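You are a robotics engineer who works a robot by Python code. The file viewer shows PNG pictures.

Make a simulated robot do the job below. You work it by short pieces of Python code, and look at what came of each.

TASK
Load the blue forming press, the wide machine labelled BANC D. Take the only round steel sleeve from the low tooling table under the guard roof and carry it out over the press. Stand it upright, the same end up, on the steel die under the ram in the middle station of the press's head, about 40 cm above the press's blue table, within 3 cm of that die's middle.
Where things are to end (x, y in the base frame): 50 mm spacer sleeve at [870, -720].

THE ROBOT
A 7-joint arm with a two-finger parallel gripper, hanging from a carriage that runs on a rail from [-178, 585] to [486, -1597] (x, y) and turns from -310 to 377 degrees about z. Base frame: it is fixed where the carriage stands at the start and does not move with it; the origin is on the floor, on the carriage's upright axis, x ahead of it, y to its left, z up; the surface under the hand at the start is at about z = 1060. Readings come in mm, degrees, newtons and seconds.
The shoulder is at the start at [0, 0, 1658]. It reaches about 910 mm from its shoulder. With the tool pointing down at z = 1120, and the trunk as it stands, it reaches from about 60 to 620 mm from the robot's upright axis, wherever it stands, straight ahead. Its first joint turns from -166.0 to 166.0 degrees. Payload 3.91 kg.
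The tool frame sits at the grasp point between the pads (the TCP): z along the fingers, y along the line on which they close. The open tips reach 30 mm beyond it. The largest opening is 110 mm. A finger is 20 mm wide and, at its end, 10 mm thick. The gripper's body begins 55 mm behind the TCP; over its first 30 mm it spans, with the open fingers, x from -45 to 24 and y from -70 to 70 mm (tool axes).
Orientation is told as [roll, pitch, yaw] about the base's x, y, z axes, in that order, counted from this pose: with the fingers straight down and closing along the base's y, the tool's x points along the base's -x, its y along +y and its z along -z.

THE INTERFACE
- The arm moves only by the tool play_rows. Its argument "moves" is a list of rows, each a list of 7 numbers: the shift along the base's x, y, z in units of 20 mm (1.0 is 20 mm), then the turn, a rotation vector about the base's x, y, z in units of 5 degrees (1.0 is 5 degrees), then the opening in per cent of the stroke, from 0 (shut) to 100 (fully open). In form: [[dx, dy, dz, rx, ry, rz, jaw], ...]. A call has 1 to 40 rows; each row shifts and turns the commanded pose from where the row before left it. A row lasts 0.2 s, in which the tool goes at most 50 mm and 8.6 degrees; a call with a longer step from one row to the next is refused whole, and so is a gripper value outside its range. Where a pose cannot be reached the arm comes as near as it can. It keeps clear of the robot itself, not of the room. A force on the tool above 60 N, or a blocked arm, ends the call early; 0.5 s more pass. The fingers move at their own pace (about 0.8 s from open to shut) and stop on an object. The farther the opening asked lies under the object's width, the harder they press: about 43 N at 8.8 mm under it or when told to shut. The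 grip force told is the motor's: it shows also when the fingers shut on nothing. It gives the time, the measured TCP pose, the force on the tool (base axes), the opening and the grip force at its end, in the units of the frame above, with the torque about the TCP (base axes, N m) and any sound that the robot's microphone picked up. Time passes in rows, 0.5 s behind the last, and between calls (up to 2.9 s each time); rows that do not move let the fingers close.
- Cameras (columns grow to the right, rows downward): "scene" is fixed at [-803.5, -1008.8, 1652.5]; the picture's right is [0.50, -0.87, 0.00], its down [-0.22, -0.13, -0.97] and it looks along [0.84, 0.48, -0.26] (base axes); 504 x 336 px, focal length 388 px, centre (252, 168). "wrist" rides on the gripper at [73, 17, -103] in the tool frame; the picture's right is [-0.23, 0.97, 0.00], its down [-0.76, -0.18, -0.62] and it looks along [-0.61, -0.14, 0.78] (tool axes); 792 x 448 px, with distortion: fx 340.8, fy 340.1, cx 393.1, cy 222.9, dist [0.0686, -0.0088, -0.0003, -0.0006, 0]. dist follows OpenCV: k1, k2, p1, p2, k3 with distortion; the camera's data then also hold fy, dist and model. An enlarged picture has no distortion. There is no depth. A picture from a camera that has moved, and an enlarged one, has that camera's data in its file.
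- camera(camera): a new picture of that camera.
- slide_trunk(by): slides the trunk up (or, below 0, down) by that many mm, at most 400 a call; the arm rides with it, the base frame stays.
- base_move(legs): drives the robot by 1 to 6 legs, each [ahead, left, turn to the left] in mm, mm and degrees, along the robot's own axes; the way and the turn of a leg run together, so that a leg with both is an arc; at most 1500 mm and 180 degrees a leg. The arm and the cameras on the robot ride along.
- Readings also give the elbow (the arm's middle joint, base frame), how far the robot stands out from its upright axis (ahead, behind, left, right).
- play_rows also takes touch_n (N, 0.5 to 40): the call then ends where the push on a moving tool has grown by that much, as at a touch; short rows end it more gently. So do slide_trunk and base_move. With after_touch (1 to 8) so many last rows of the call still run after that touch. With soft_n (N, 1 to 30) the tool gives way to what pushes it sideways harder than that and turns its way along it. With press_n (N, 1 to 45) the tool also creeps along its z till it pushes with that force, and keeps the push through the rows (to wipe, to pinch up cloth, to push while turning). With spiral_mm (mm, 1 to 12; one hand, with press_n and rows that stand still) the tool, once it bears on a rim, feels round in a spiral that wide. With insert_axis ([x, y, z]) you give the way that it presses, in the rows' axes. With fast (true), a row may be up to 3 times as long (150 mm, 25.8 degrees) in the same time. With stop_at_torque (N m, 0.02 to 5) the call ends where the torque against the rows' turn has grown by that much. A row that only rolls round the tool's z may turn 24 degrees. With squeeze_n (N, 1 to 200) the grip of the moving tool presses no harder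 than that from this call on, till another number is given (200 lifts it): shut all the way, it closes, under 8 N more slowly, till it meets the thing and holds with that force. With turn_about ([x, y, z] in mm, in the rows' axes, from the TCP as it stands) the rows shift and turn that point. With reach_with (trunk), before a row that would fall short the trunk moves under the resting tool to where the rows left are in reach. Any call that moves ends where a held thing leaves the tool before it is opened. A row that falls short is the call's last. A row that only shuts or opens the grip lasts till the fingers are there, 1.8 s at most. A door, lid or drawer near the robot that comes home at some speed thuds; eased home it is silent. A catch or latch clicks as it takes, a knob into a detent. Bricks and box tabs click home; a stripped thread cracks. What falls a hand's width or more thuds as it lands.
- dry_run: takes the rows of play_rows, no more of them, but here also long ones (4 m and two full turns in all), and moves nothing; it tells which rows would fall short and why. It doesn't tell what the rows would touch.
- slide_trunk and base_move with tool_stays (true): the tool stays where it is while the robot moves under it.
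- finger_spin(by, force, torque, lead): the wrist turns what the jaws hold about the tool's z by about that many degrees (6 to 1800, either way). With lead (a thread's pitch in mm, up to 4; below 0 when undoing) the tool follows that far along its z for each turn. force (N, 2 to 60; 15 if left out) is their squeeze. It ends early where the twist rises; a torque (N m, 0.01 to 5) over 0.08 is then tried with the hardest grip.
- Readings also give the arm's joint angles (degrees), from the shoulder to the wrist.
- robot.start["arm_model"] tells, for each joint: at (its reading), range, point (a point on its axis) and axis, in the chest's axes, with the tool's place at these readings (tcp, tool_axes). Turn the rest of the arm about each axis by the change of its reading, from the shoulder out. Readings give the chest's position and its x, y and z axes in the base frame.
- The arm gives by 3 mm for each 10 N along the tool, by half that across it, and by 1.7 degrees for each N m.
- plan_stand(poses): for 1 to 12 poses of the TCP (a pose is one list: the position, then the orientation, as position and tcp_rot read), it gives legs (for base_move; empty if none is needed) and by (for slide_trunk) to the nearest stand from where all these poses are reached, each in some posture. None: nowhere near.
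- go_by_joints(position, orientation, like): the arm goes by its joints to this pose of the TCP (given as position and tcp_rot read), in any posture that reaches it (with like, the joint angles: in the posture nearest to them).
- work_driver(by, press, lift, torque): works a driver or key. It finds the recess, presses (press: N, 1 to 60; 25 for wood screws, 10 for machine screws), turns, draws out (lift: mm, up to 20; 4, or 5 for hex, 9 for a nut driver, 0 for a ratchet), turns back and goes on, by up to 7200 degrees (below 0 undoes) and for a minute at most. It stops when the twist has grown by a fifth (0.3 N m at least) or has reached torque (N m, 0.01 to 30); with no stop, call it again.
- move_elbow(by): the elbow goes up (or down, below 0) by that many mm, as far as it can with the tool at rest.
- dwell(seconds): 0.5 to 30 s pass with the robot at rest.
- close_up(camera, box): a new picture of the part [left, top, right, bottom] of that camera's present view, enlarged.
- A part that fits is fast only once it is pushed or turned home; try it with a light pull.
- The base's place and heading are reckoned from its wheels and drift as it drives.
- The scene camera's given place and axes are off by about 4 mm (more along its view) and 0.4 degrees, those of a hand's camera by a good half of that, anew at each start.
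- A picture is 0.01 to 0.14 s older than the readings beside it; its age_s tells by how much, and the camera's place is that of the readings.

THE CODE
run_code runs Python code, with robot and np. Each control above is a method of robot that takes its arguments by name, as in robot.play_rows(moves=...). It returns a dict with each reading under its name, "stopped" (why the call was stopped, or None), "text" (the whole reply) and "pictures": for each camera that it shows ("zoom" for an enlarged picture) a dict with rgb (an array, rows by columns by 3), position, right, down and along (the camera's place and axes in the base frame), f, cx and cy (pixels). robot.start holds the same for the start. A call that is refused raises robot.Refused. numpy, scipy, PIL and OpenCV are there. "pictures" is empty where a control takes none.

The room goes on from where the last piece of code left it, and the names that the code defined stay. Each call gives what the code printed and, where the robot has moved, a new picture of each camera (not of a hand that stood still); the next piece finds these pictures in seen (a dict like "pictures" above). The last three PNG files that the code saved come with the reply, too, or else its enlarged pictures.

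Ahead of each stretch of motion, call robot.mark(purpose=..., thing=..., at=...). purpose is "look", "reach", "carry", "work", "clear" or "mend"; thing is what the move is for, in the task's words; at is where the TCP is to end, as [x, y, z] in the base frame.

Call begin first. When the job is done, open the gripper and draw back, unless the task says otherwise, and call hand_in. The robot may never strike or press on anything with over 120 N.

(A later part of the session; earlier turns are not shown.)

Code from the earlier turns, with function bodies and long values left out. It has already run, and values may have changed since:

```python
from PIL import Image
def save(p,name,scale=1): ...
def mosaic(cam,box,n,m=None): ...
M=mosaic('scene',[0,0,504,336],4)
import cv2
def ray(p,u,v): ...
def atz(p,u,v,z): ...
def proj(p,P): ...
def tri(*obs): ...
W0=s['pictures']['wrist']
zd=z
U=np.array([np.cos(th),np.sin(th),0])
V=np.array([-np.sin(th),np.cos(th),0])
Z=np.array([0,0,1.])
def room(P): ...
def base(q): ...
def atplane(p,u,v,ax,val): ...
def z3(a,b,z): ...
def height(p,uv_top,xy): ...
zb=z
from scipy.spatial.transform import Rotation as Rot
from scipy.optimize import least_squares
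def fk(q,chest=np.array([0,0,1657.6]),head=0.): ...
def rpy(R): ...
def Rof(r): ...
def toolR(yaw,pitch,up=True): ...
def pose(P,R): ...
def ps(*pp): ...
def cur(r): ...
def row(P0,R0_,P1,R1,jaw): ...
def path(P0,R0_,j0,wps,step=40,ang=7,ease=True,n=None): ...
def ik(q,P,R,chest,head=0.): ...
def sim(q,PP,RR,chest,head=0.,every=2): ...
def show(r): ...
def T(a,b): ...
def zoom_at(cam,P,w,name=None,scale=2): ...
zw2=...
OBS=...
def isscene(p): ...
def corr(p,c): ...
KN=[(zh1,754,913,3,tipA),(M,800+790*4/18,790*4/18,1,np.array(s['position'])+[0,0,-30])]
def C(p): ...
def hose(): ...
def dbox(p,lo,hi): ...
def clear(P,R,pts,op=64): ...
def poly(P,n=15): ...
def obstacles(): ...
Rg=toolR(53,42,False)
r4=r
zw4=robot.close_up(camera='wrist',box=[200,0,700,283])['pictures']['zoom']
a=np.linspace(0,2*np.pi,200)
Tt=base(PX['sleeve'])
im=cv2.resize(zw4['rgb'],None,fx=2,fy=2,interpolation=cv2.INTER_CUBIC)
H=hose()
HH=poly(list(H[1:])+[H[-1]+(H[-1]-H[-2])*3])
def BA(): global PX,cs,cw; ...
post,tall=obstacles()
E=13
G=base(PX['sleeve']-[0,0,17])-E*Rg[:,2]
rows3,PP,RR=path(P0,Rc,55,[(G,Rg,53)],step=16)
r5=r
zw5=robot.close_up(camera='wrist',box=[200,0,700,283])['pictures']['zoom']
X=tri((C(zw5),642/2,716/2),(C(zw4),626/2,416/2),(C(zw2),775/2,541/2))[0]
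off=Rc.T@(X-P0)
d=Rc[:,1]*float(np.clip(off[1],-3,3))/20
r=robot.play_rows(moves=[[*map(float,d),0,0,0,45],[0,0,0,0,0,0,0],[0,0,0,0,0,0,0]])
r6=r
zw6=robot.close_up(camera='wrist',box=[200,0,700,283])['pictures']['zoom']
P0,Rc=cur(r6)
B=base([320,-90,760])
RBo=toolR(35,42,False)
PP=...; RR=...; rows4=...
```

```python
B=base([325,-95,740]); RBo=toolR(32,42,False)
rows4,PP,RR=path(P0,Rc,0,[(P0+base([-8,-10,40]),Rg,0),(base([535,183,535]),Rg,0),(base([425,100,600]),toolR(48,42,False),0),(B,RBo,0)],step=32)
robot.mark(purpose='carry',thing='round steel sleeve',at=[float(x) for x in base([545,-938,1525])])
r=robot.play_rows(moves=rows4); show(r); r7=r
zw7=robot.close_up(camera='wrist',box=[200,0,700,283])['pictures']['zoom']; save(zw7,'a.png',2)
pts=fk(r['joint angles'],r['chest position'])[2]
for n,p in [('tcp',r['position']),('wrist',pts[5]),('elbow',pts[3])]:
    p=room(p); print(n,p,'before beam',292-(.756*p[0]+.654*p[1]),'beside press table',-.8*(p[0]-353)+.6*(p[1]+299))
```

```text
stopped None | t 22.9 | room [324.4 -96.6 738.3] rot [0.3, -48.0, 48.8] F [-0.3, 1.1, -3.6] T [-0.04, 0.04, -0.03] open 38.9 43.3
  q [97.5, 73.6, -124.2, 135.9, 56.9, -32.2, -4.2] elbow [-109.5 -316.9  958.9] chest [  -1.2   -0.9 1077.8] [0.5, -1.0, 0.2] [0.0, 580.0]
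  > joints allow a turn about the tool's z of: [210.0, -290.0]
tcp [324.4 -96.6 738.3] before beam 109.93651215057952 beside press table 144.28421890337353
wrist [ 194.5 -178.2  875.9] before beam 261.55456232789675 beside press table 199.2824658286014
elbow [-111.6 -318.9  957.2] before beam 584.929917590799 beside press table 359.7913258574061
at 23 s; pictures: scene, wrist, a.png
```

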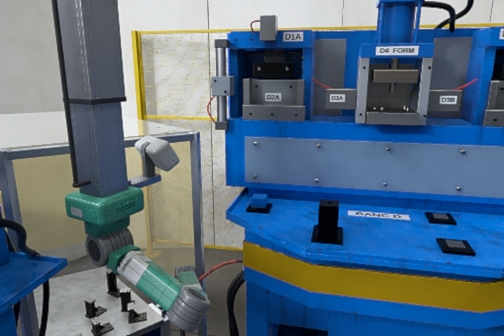

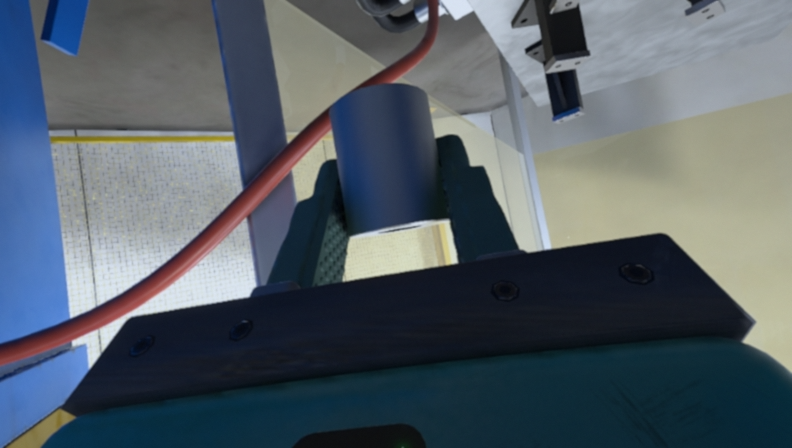

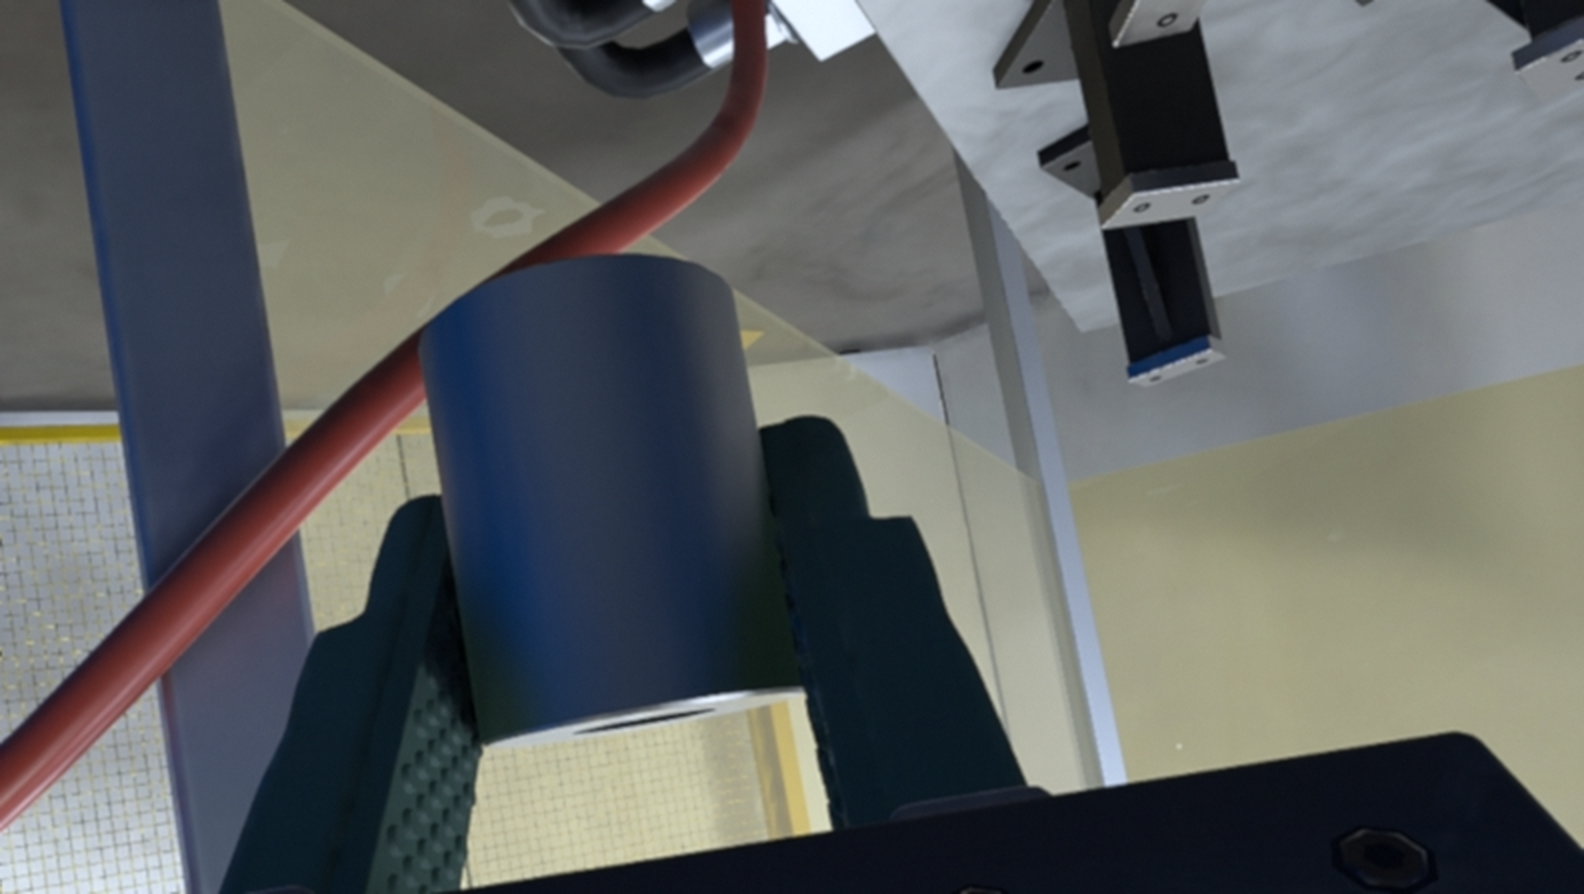

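```python
zdC=C(zd); zbC=C(zb)
hole=atplane(zdC,722/3,722/3,0,623); print('hole',hole,base(hole)); zdie=hole[2]
for n,q in dict(fl=(315,765),fr=(1250,785),br=(1090,682),bl=(297,668),p1=(581,736),p2=(552,703),p3=(1034,744),p4=(986,712),p5=(454,724)).items():
    print(n,room(atz(zdC,q[0]/3,q[1]/3,zdie)))
print('punch',atplane(zdC,757/3,404/3,0,623))
for uf in (535,545,555): print(uf,[atplane(zbC,a/3,b/3,0,uf) for a,b in[(398,714),(1130,720),(412,503)]])
Rp=toolR(0,42,False); Rl=toolR(0,15,False)
P0,Rc=cur(r7)
for vs in (-520,-620,-720,-850):
    print('--- stand',vs)
    ch=np.array([0,0,1657.6]); Cq=base([410,-935-vs,1560])
    _,PP,RR=path(P0+[0,0,580],Rc,0,[(Cq,Rp,0)],step=32)
    q=sim(r7['joint angles'],PP,RR,ch,every=50)
    ch=base([0,vs,1657.6])
    _,PP,RR=path(base([410,-935,1560]),Rp,0,[(base([545,-935,1523]),Rp,0),(base([535,-935,1514]),Rl,0),(base([600,-935,1514]),Rl,0),(base([430,-935,1520]),Rl,0)],step=25,ang=5)
    q=sim(q,PP,RR,ch,every=4)
```

```text
hole [ 623.  -921.4 1481. ] [ 864.2 -700.1 1481. ]
fl [ 513.1 -826.5 1481. ]
fr [  518.  -1015.2  1481. ]
br [  736.2 -1017.1  1481. ]
bl [ 729.2 -834.4 1481. ]
p1 [ 585.5 -887.5 1481. ]
p2 [ 657.6 -887.6 1481. ]
p3 [ 590.6 -983.2 1481. ]
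p4 [ 658.9 -982.8 1481. ]
p5 [ 605.2 -861.9 1481. ]
punch [ 623.  -922.8 1551.9]
535 [array([ 535. , -842.5, 1593.6]), array([ 535. , -999.1, 1593.6]), array([ 535. , -842. , 1640.3])]
545 [array([ 545. , -843.2, 1593.3]), array([  545. , -1000.8,  1593.2]), array([ 545. , -842.7, 1640.2])]
555 [array([ 555. , -843.9, 1592.9]), array([  555. , -1002.5,  1592.9]), array([ 555. , -843.4, 1640.2])]
--- stand -520
0 [  97.   74. -124.  136.   57.  -32.   -4.] 0.0 tcp [ 324.  -97. 1318.] wr [ 196. -178. 1455.] el [-110. -318. 1538.]
15 [ 92.  95. -88. 104. 101. -43.  -8.] 0.0 tcp [ 410. -415. 1560.] wr [ 258. -415. 1697.] el [ -82. -346. 1691.]
0 [ 92.  95. -88. 104. 101. -43.  -8.] 0.0 tcp [ 410. -935. 1560.] wr [ 258. -935. 1697.] el [ -82. -866. 1691.]
4 [ 77.  94. -92.  90.  98. -40.  -5.] 0.0 tcp [ 508. -935. 1536.] wr [ 356. -935. 1673.] el [  15. -877. 1680.]
8 [ 73.  90. -92.  87.  95. -34.  -7.] 0.0 tcp [ 544. -935. 1520.] wr [ 377. -935. 1640.] el [  36. -876. 1653.]
12 [ 79.  77. -90.  91.  93. -18. -17.] 0.0 tcp [ 535. -935. 1514.] wr [ 339. -935. 1573.] el [  -1. -868. 1577.]
16 [ 69.  75. -86.  80.  96. -17. -22.] 0.0 tcp [ 598. -935. 1514.] wr [ 400. -935. 1567.] el [  61. -861. 1570.]
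20 [ 81.  76. -89.  93.  93. -17. -18.] 0.0 tcp [ 527. -935. 1517.] wr [ 329. -935. 1570.] el [ -11. -867. 1570.]
23 [ 97.  73. -90. 106.  97. -22. -24.] 0.0 tcp [ 430. -935. 1520.] wr [ 232. -935. 1573.] el [-103. -847. 1555.]
--- stand -620
0 [  97.   74. -124.  136.   57.  -32.   -4.] 0.0 tcp [ 324.  -97. 1318.] wr [ 196. -178. 1455.] el [-110. -318. 1538.]
13 [ 93.  93. -85. 121.  83. -45.  16.] 0.0 tcp [ 410. -315. 1560.] wr [ 258. -315. 1697.] el [ -87. -346. 1680.]
0 [ 93.  93. -85. 121.  83. -45.  16.] 0.0 tcp [ 410. -935. 1560.] wr [ 258. -935. 1697.] el [ -87. -966. 1680.]
4 [ 77.  92. -89. 107.  78. -44.  19.] 0.0 tcp [ 508. -935. 1536.] wr [ 356. -935. 1673.] el [  12. -977. 1669.]
8 [ 74.  87. -90. 104.  70. -38.  21.] 0.0 tcp [ 544. -935. 1520.] wr [ 377. -935. 1640.] el [  33. -976. 1639.]
12 [ 80.  71. -89. 108.  50. -26.  23.] 0.0 tcp [ 535. -935. 1514.] wr [ 339. -935. 1573.] el [  -6. -958. 1542.]
16 [ 70.  71. -86.  98.  48. -23.  23.] 0.0 tcp [ 598. -935. 1514.] wr [ 400. -935. 1567.] el [  55. -954. 1542.]
20 [ 82.  70. -89. 110.  49. -25.  23.] 0.0 tcp [ 527. -935. 1517.] wr [ 329. -935. 1570.] el [ -15. -956. 1536.]
23 [ 99.  74. -95. 123.  54. -21.  20.] 0.0 tcp [ 430. -935. 1520.] wr [ 232. -935. 1573.] el [-114. -943. 1554.]
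--- stand -720
0 [  97.   74. -124.  136.   57.  -32.   -4.] 0.0 tcp [ 324.  -97. 1318.] wr [ 196. -178. 1455.] el [-110. -318. 1538.]
11 [ 88.  86. -81. 135.  68. -58.  35.] 0.0 tcp [ 410. -215. 1560.] wr [ 258. -215. 1697.] el [ -55. -353. 1637.]
0 [ 88.  86. -81. 135.  68. -58.  35.] 0.0 tcp [ 410. -935. 1560.] wr [ 258. -935. 1697.] el [  -55. -1073.  1637.]
4 [ 72.  85. -84. 120.  62. -57.  36.] 0.0 tcp [ 508. -935. 1536.] wr [ 356. -935. 1673.] el [   42. -1074.  1628.]
8 [ 69.  80. -86. 116.  53. -51.  38.] 0.0 tcp [ 544. -935. 1520.] wr [ 377. -935. 1640.] el [   60. -1067.  1597.]
12 [ 77.  63. -88. 121.  29. -39.  39.] 0.0 tcp [ 535. -935. 1514.] wr [ 339. -935. 1573.] el [   17. -1040.  1500.]
16 [ 66.  63. -85. 110.  27. -36.  39.] 0.0 tcp [ 598. -935. 1514.] wr [ 400. -935. 1567.] el [   74. -1033.  1502.]
20 [ 79.  62. -89. 122.  28. -38.  39.] 0.0 tcp [ 527. -935. 1517.] wr [ 329. -935. 1570.] el [    7. -1038.  1494.]
23 [ 97.  64. -96. 137.  31. -36.  37.] 0.0 tcp [ 430. -935. 1520.] wr [ 232. -935. 1573.] el [  -94. -1027.  1500.]
--- stand -850
0 [  97.   74. -124.  136.   57.  -32.   -4.] 0.0 tcp [ 324.  -97. 1318.] wr [ 196. -178. 1455.] el [-110. -318. 1538.]
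11 [ 71.  84. -79. 146.  55. -75.  60.] 0.0 tcp [ 410.  -85. 1560.] wr [ 258.  -85. 1697.] el [  49. -353. 1627.]
0 [ 71.  84. -79. 146.  55. -75.  60.] 0.0 tcp [ 410. -935. 1560.] wr [ 258. -935. 1697.] el [   49. -1203.  1627.]
4 [ 59.  83. -84. 130.  50. -71.  57.] 0.0 tcp [ 508. -935. 1536.] wr [ 356. -935. 1673.] el [  121. -1184.  1618.]
8 [ 57.  79. -87. 125.  39. -65.  57.] 0.0 tcp [ 544. -935. 1520.] wr [ 377. -935. 1640.] el [  133. -1175.  1590.]
12 [ 64.  65. -94. 131.  10. -56.  61.] 0.0 tcp [ 535. -935. 1514.] wr [ 339. -935. 1573.] el [   86. -1163.  1507.]
16 [ 56.  66. -90. 119.   9. -51.  61.] 0.0 tcp [ 598. -935. 1514.] wr [ 400. -935. 1567.] el [  133. -1148.  1511.]
20 [ 66.  65. -94. 132.   7. -55.  61.] 0.0 tcp [ 527. -935. 1517.] wr [ 329. -935. 1570.] el [   77. -1163.  1502.]
23 [  82.   63. -102.  147.    7.  -55.   58.] 9.0 tcp [ 430. -935. 1520.] wr [ 239. -942. 1569.] el [  -13. -1166.  1490.]
at 23 s; pictures: none, as the robot has not moved
```

```python
robot.mark(purpose='carry',thing='round steel sleeve',at=[float(x) for x in base([545,-932,1525])])
r=robot.slide_trunk(by=290); show(r)
if not r['stopped']: r=robot.slide_trunk(by=290); show(r)
if not r['stopped']:
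    P0,Rc=cur(r)
    rows5,PP,RR=path(P0,Rc,0,[(base([405,-272,1590]),Rp,0)],step=34)
    t=robot.dry_run(moves=rows5)['text']; print(t)
    if 'every row' in t:
        r=robot.play_rows(moves=rows5); show(r); r8=r
        W8=robot.camera(camera='wrist')['pictures']['wrist']; print(r['stands out'])
```

```text
stopped None | t 26.9 | room [ 323.9  -96.6 1027.7] rot [0.1, -48.0, 48.8] F [0.5, -0.8, -3.6] T [-0.01, -0.01, 0.02] open 38.9 42.4
  q [98.0, 72.9, -124.1, 135.9, 57.4, -32.8, -5.1] elbow [-112.1 -316.1 1243. ] chest [  -0.1    0.8 1367.8] [0.5, -1.0, 0.2] [-290.0, 290.0]
stopped None | t 30.8 | room [ 324.1  -95.  1317.9] rot [0.1, -48.0, 48.8] F [0.4, -0.4, -3.9] T [-0.01, 0.03, -0.03] open 38.9 43.1
  q [98.1, 72.8, -124.1, 135.8, 57.3, -32.9, -5.2] elbow [-110.3 -316.2 1533.5] chest [   0.3   -1.  1659.3] [0.5, -1.0, 0.2] [-580.0, 0.0]
every row is in reach
stopped None | t 33.7 | room [ 403.2 -273.9 1591.2] rot [0.5, -47.9, 16.4] F [-0.2, -0.1, -3.8] T [0.0, 0.06, -0.01] open 38.9 43.0
  q [92.6, 92.3, -79.0, 127.1, 81.4, -52.1, 23.6] elbow [ -85.1 -347.7 1677.9] chest [  -0.4   -0.2 1656.9] [0.5, -1.0, 0.2] [-580.0, 0.0]
  > joints allow a turn about the tool's z of: [150.0, -190.0]
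[502.0, 94.0, 94.0, 428.0]
at 34 s; pictures: scene, wrist
```

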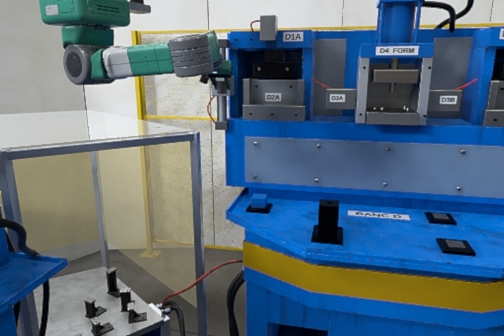

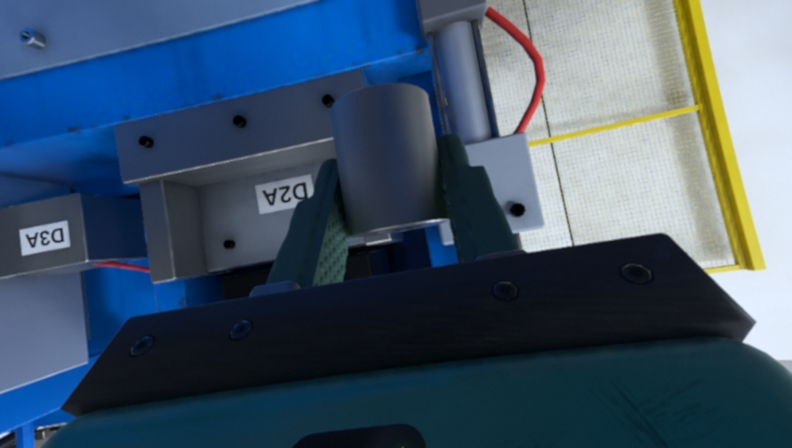

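```python
for n,(a,b) in {'b3':(327,101),'b4':(239,121.5),'b5':(145,142),'b2':(28,39)}.items(): OBS[n].append((W8,a,b,1))
BA(); print([PX[n] for n in('b2','b3','b4','b5')])
h=np.radians(r8['robot x, y, heading'][2]); d=-655*V
leg=[float(d[0]*np.cos(h)+d[1]*np.sin(h)),float(-d[0]*np.sin(h)+d[1]*np.cos(h)),0]
r=robot.base_move(legs=[leg]); show(r); r9=r
W9=robot.camera(camera='wrist')['pictures']['wrist']
zw9=robot.close_up(camera='wrist',box=[130,0,680,311])['pictures']['zoom']; save(zw9,'a.png',2)
zh9=robot.close_up(camera='scene',box=[320,30,470,130])['pictures']['zoom']; save(zh9,'b.png',3)
```

```text
rms 0.44894974431136464 [0.36, -0.0, -0.01, -2.34, -0.89, 11.03] [-0.43, 0.22, -0.18, -0.66, -0.83, -1.32]
[array([ 590.7, -643.6, 1325.6]), array([ 597.1, -344.1, 1454. ]), array([ 597.3, -437.6, 1454.2]), array([ 597.4, -541.2, 1454.6])]
stopped None | t 37.3 | room [ 407.6 -909.5 1590.7] rot [0.6, -48.0, 16.9] F [0.5, -0.7, -4.4] T [-0.03, 0.01, -0.02] open 38.9 42.8
  q [92.5, 92.3, -79.1, 127.2, 81.3, -52.1, 23.7] elbow [ -77.1 -984.6 1677.5] chest [   1.6 -637.8 1658.1] [187.7, -610.3, 0.2] [-580.0, 0.0]
at 37 s; pictures: scene, wrist, a.png, b.png
```

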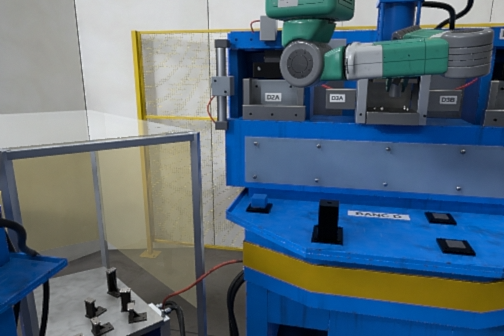

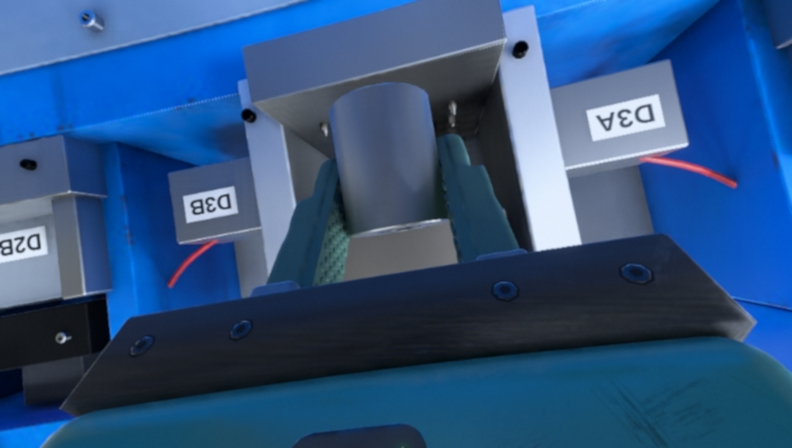

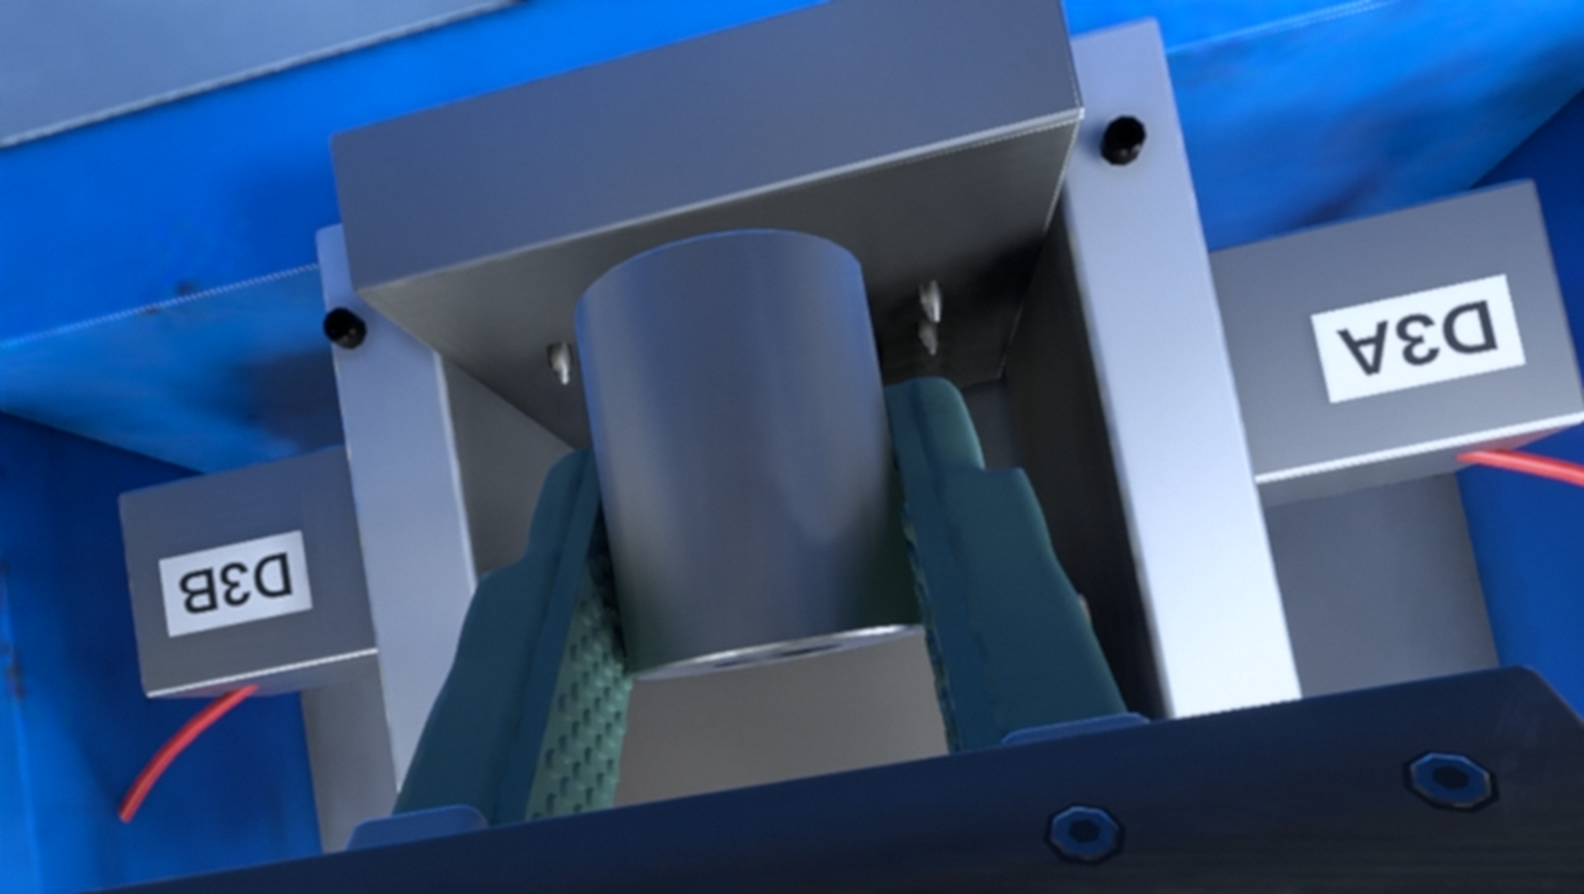

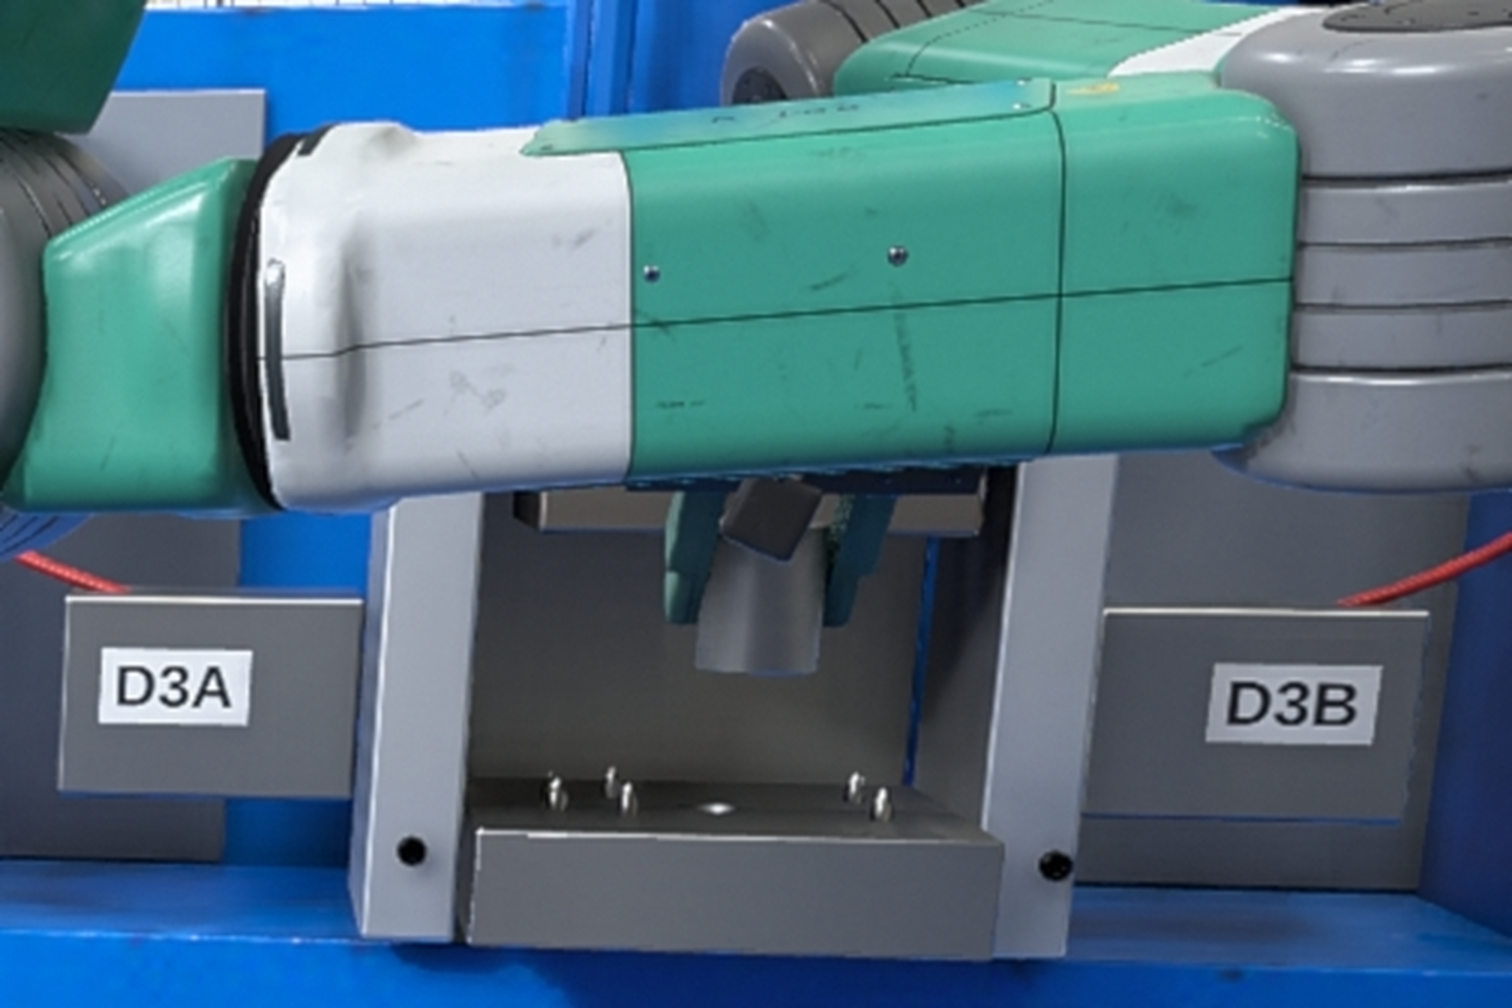

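```python
P0,Rc=cur(r9)
Rgrip=cur(r6)[1]; top_t=np.array([-11.7,0,2.7]); ax_t=Rgrip.T@Z; bot_t=top_t-49.5*ax_t
sb=room(P0+Rc@bot_t); print('sleeve bottom by odometry',sb,'by scene',atplane(C(zh9),756/3,669/3,0,sb[0]))
D={'fl':((315,765),(1082,113)),'fr':((1250,785),(358,291)),'frb':((1232,992),(333,136)),'boltL':((195,799),(1125,135)),'boltR':((1348,826),(339,325)),
'p3':((1034,742),(558,350)),'p3t':((1036,688),(565,385)),'p5':((454,722),(930,288)),'p5t':((455,667),(938,321)),'bl':((297,668),(1002,376)),'colL':((107,950),(1156,18)),'colR':((1362,988),(317,231))}
for dv in (0,-10,-20):
    w=C(zw9); w['position']=w['position']+dv*V
    print('dv',dv)
    for n,(a,b) in D.items():
        X,e=tri((C(zd),a[0]/3,a[1]/3),(w,b[0]/2,b[1]/2)); print('  ',n,room(X),e[0])
```

```text
sleeve bottom by odometry [ 417.5 -909.  1548.1] by scene [ 417.5 -909.8 1550.9]
dv 0
   fl [ 520.6 -827.3 1480.3] 0.5
   fr [  520.7 -1015.   1480.7] 0.9
   frb [  521.5 -1015.9  1437.1] 0.9
   boltL [ 564.2 -805.2 1467.2] 0.8
   boltR [  562.2 -1043.5  1468.1] 0.5
   p3 [ 582.8 -981.9 1482.7] 0.1
   p3t [ 582.1 -981.2 1494.6] 0.0
   p5 [ 603.6 -861.9 1482. ] 0.2
   p5t [ 601.2 -861.2 1494.3] 0.6
   bl [ 704.9 -831.5 1485.5] 2.2
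   colL [ 571.3 -788.6 1432.2] 0.6
   colR [  571.4 -1051.4  1431.9] 0.9
dv -10
   fl [ 533.1 -831.1 1476.5] 4.3
   fr [  509.3 -1016.   1484.3] 3.1
   frb [  514.5 -1018.4  1440.1] 3.4
   boltL [ 578.1 -808.5 1463.1] 4.4
   boltR [  549.3 -1043.7  1472. ] 3.2
   p3 [ 571.  -984.2 1485.8] 4.4
   p3t [ 567.9 -982.9 1497.9] 4.5
   p5 [ 620.6 -866.8 1478. ] 4.4
   p5t [ 620.7 -866.1 1490.1] 4.6
   bl [ 732.7 -835.3 1480.4] 1.0
   colL [ 582.6 -791.9 1428.2] 4.3
   colR [  561.6 -1052.7  1435.6] 3.1
dv -20
   fl [ 545.6 -834.9 1472.7] 8.2
   fr [  498.  -1017.1  1487.9] 7.0
   frb [  507.4 -1020.9  1443.2] 7.7
   boltL [ 592.  -811.8 1459. ] 8.0
   boltR [  536.4 -1044.   1475.9] 6.9
   p3 [ 559.2 -986.5 1488.8] 9.0
   p3t [ 553.6 -984.7 1501.2] 8.9
   p5 [ 637.7 -871.7 1474. ] 8.5
   p5t [ 640.3 -871.  1485.9] 8.6
   bl [ 760.5 -839.1 1475.3] 4.3
   colL [ 593.9 -795.2 1424.2] 8.1
   colR [  551.7 -1054.   1439.3] 7.1
at 37 s; pictures: none, as the robot has not moved
```

```python
Rp=Rot.from_euler('z',-53.2,degrees=True).as_matrix()@Rgrip
print(rpy(Rp),room(Rp@bot_t),room(Rp[:,2]))
Q=base([549,-928,1480.5])-Rp@bot_t; print(room(Q))
rows6,PP,RR=path(P0,Rc,0,[(base([485,-923,1547]),Rp,0),(Q+[0,0,7],Rp,0)],step=22)
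print(robot.dry_run(moves=rows6)['text'])
robot.mark(purpose='carry',thing='round steel sleeve',at=[float(x) for x in Q])
r=robot.play_rows(moves=rows6); show(r); r10=r
zw10=robot.close_up(camera='wrist',box=[130,0,680,311])['pictures']['zoom']; save(zw10,'a.png',2)
zh10=robot.close_up(camera='scene',box=[350,70,434,126])['pictures']['zoom']; save(zh10,'b.png',3)
```

```text
[ -0.2 -47.9  17. ] [  9.8   0.  -42.6] [ 0.7 -0.  -0.7]
[ 539.2 -928.  1523.1]
every row is in reach
stopped None | t 39.6 | room [ 539.  -927.1 1529.6] rot [-0.2, -48.0, 16.9] F [-0.4, -0.4, -3.9] T [-0.02, 0.01, 0.02] open 38.9 43.1
  q [72.1, 88.1, -87.6, 105.9, 71.2, -47.5, 23.8] elbow [  45.5 -992.6 1648.9] chest [   0.3 -639.6 1659.8] [187.8, -610.6, 0.2] [-580.0, 0.0]
  > joints allow a turn about the tool's z of: [280.0, -200.0]
at 40 s; pictures: scene, wrist, a.png, b.png
```

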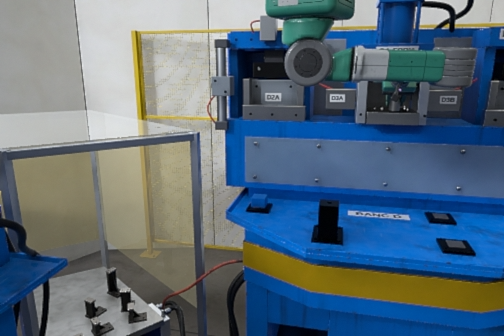

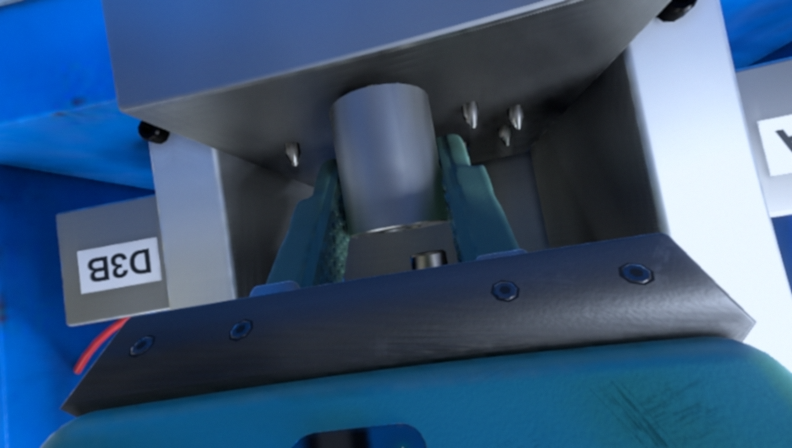

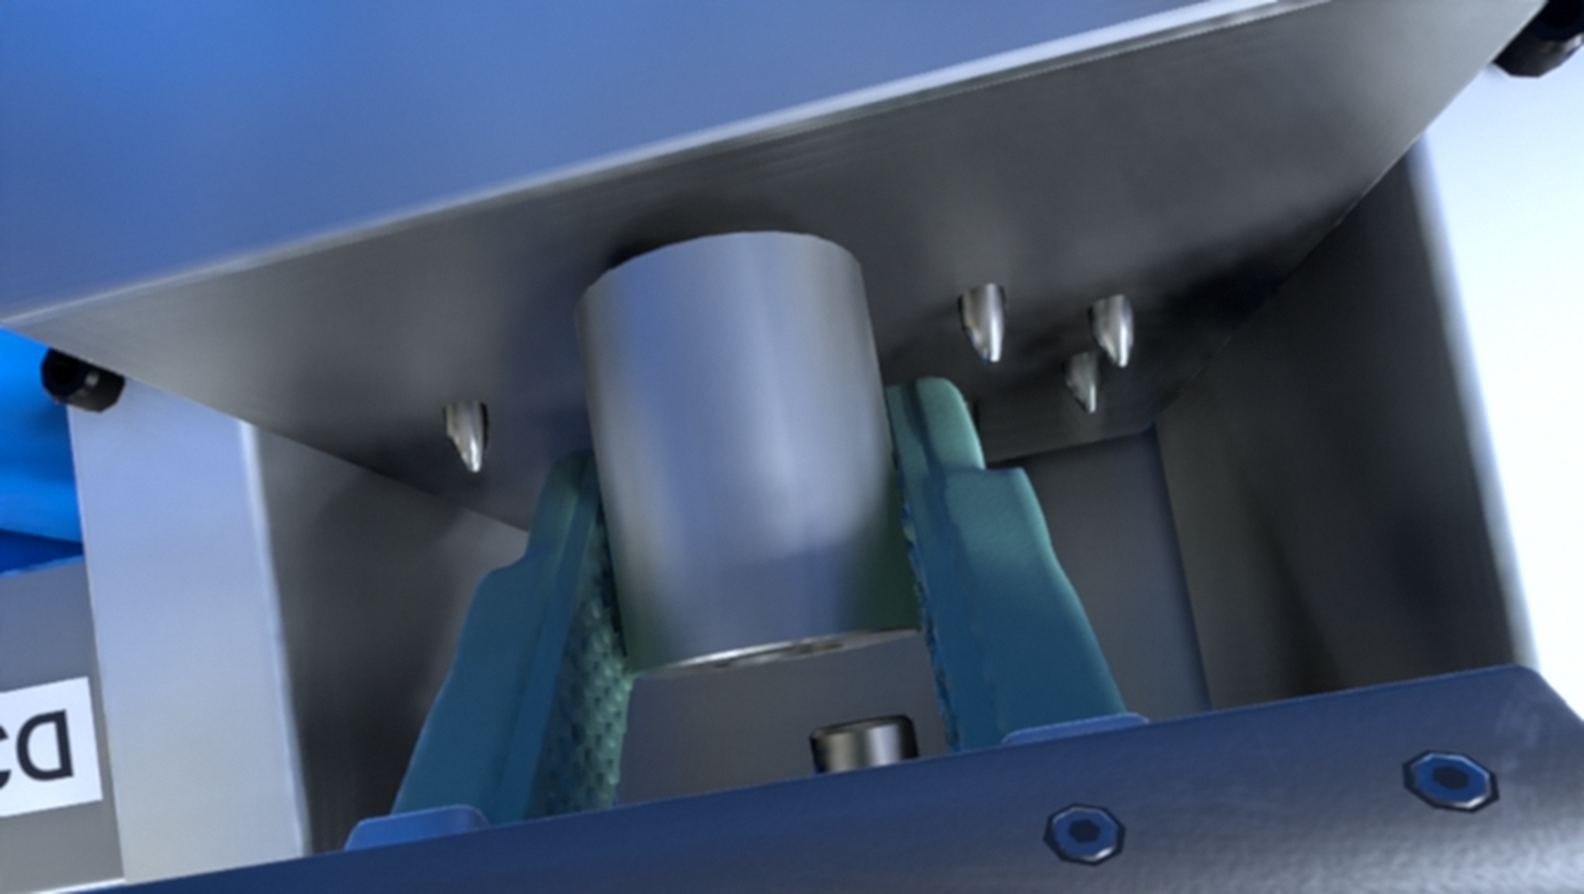

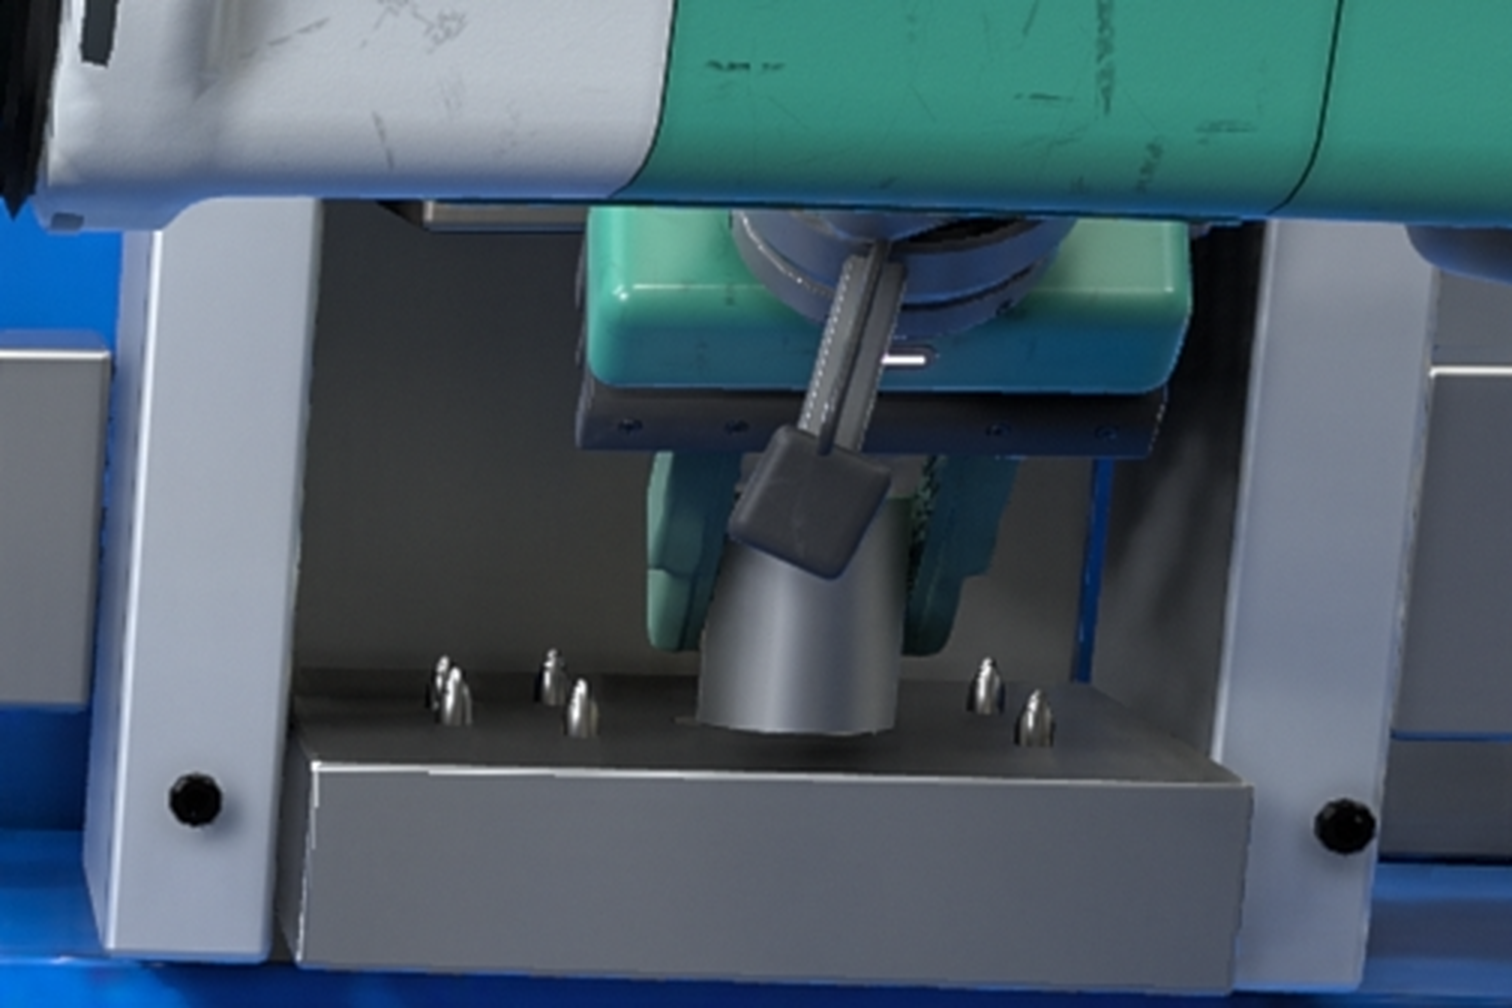

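```python
for n,o in {'p3t':[(zd,1036,688,3),(zw9,565,385,2),(zw10,474,471,2)],'p5t':[(zd,455,667,3),(zw9,938,321,2),(zw10,1122,366,2)],'p1t':[(zd,581,678,3),(zw10,992,361,2)],'p6t':[(zd,445,655,3),(zw9,934,354,2),(zw10,1091,411,2)],'punch':[(zd,757,403,3),(zw10,860,728,2)],'bl':[(zw9,1002,376,2),(zw10,1154,425,2)]}.items():
    X,e=tri(*[(C(p),a/k,b/k) for p,a,b,k in o]); print(n,room(X),e)
print('front edge',[room(atz(C(zw10),a/2,b/2,1480.5)) for a,b in[(400,222),(800,118),(1200,17)]],'back',room(atz(C(zw10),1154/2,425/2,1480.5)))
r=robot.play_rows(moves=[[0,0,-.1,0,0,0,0]]*2+[[0,0,-.06,0,0,0,0]]*7,touch_n=3.5); show(r); r11=r
zh11=robot.close_up(camera='scene',box=[350,70,434,126])['pictures']['zoom']; save(zh11,'b.png',3)
```

```text
p3t [ 582.1 -980.9 1493.7] [0.9, 0.9, 1.8]
p5t [ 601.4 -861.4 1493.5] [1.3, 0.5, 1.5]
p1t [ 578.2 -886.6 1493.9] [1.4, 1.4]
p6t [ 634.1 -861.5 1493.3] [1.0, 0.8, 1.5]
punch [ 631.2 -922.9 1551.6] [0.9, 0.9]
bl [ 718.1 -827.2 1482.1] [1.6, 1.6]
front edge [array([ 517.4, -958. , 1480.5]), array([ 516.5, -910.9, 1480.5]), array([ 516.3, -869.4, 1480.5])] back [ 719.3 -825.9 1480.5]
stopped stopped in row 9: the force on the tool changed by as much as was asked; the commanded pose now lies on the row's line, as far along as the tool got | t 42.0 | room [ 538.6 -928.2 1522. ] rot [-0.2, -48.0, 16.9] F [-0.1, 0.3, -4.2] T [-0.03, 0.02, 0.01] open 38.9 42.8
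  q [72.2, 87.3, -88.0, 105.8, 70.6, -47.3, 23.6] elbow [  46.9 -994.  1646.6] chest [   0.3 -639.6 1659.6] [187.8, -610.7, 0.2] [-583.0, -3.0]
  > joints allow a turn about the tool's z of: [280.0, -200.0]
  > stopped in row 9: the force on the tool changed by as much as was asked; the commanded pose now lies on the row's line, as far along as the tool got
at 42 s; pictures: scene, wrist, b.png
```

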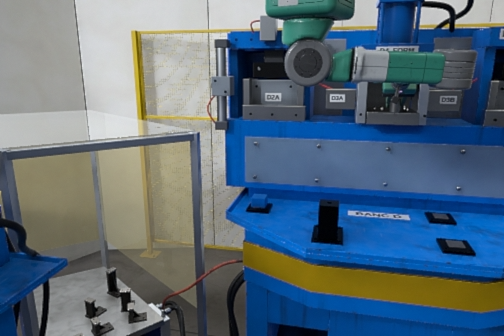

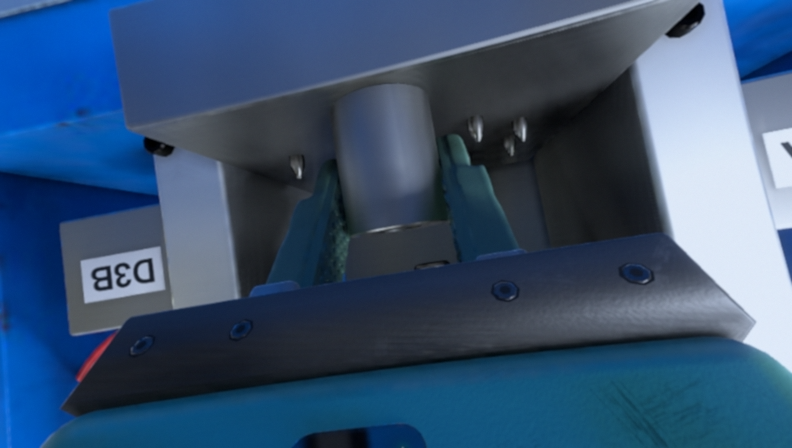

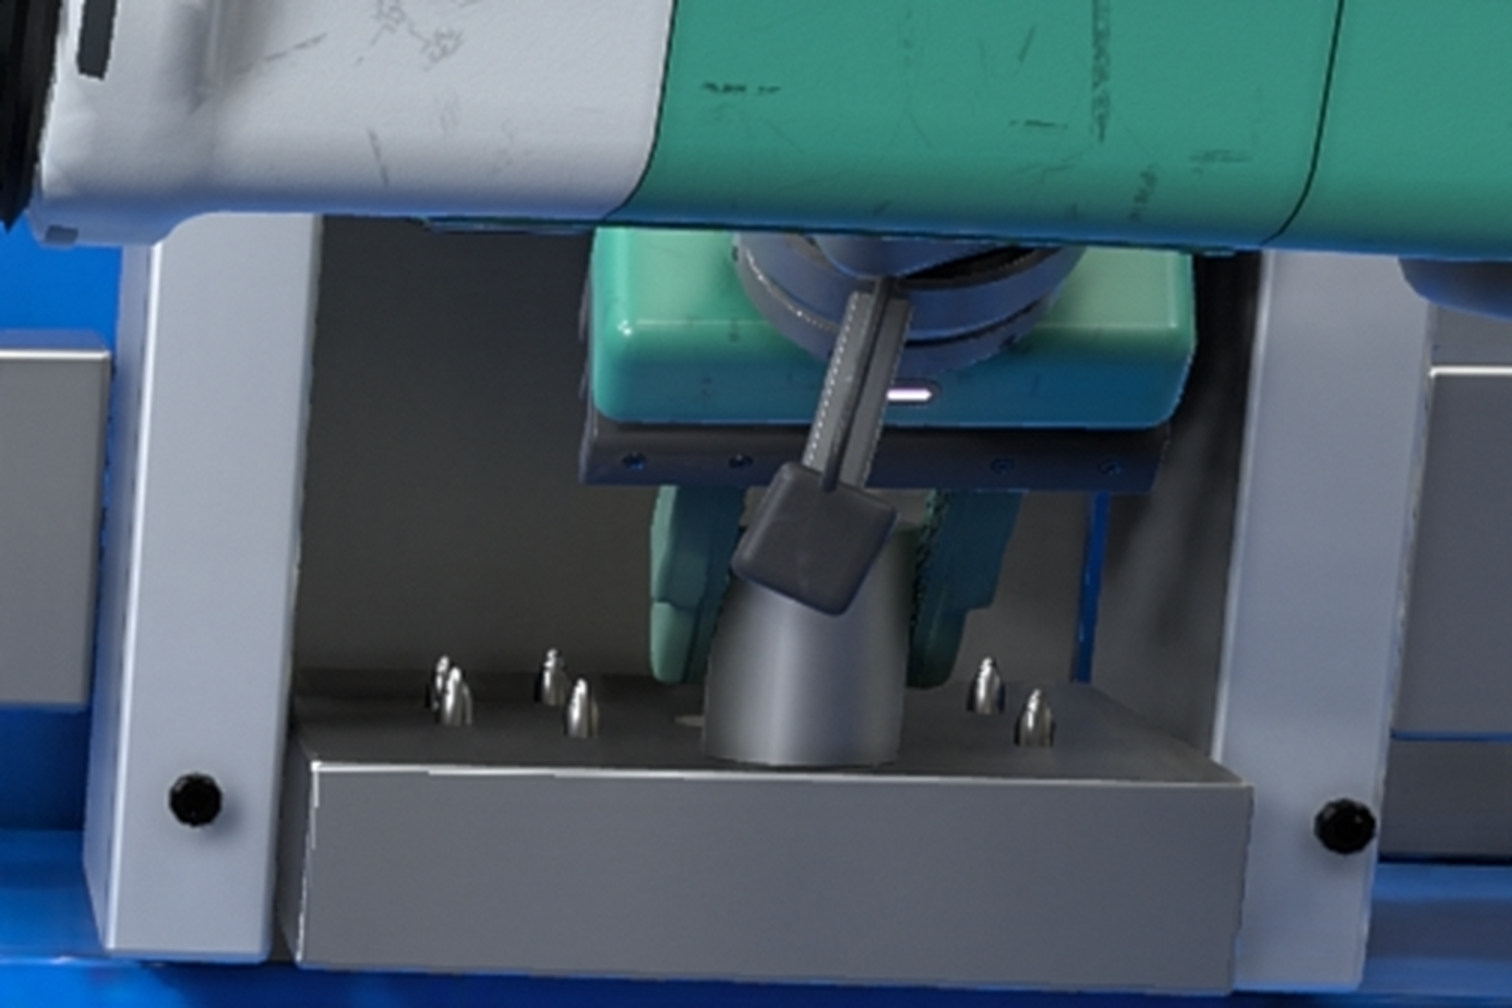

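```python
P0,Rc=cur(r11); SB=P0+Rc@bot_t; print(room(SB))
Rl=toolR(0,15,False); G2=SB+[0,0,31]-14*Rl[:,2]
rows7,PP,RR=path(P0,Rc,49,[(G2,Rl,49)],ang=6.5)
rows7=[[0,0,0,0,0,0,49]]+rows7+[[0,0,0,0,0,0,0],[0,0,0,0,0,0,0]]
t=robot.dry_run(moves=rows7+[row(G2,Rl,G2+72*U,Rl,0)])['text']; print(t); assert 'every row' in t
robot.mark(purpose='reach',thing='round steel sleeve',at=[float(x) for x in G2])
r=robot.play_rows(moves=rows7); show(r); r12=r
W12=robot.camera(camera='wrist')['pictures']['wrist']
zw12=robot.close_up(camera='wrist',box=[130,0,680,311])['pictures']['zoom']; save(zw12,'a.png',2)
zh12=robot.close_up(camera='scene',box=[350,70,434,126])['pictures']['zoom']; save(zh12,'b.png',3)
```

```text
[ 548.5 -928.2 1479.4]
every row is in reach
stopped None | t 45.7 | room [ 534.3 -927.9 1515.2] rot [0.1, -74.8, 16.8] F [-2.0, -0.2, 6.6] T [-0.05, 0.16, -0.04] open 38.4 43.0
  q [80.8, 66.5, -87.9, 112.4, 42.4, -28.7, 26.9] elbow [  -3.4 -966.5 1521.1] chest [   0.6 -639.8 1659.9] [187.8, -610.6, 0.2] [-583.0, -3.0]
  > mean force: [0.01, -0.5, 1.16]
  > joints allow a turn about the tool's z of: [190.0, -230.0]
at 46 s; pictures: scene, wrist, a.png, b.png
```

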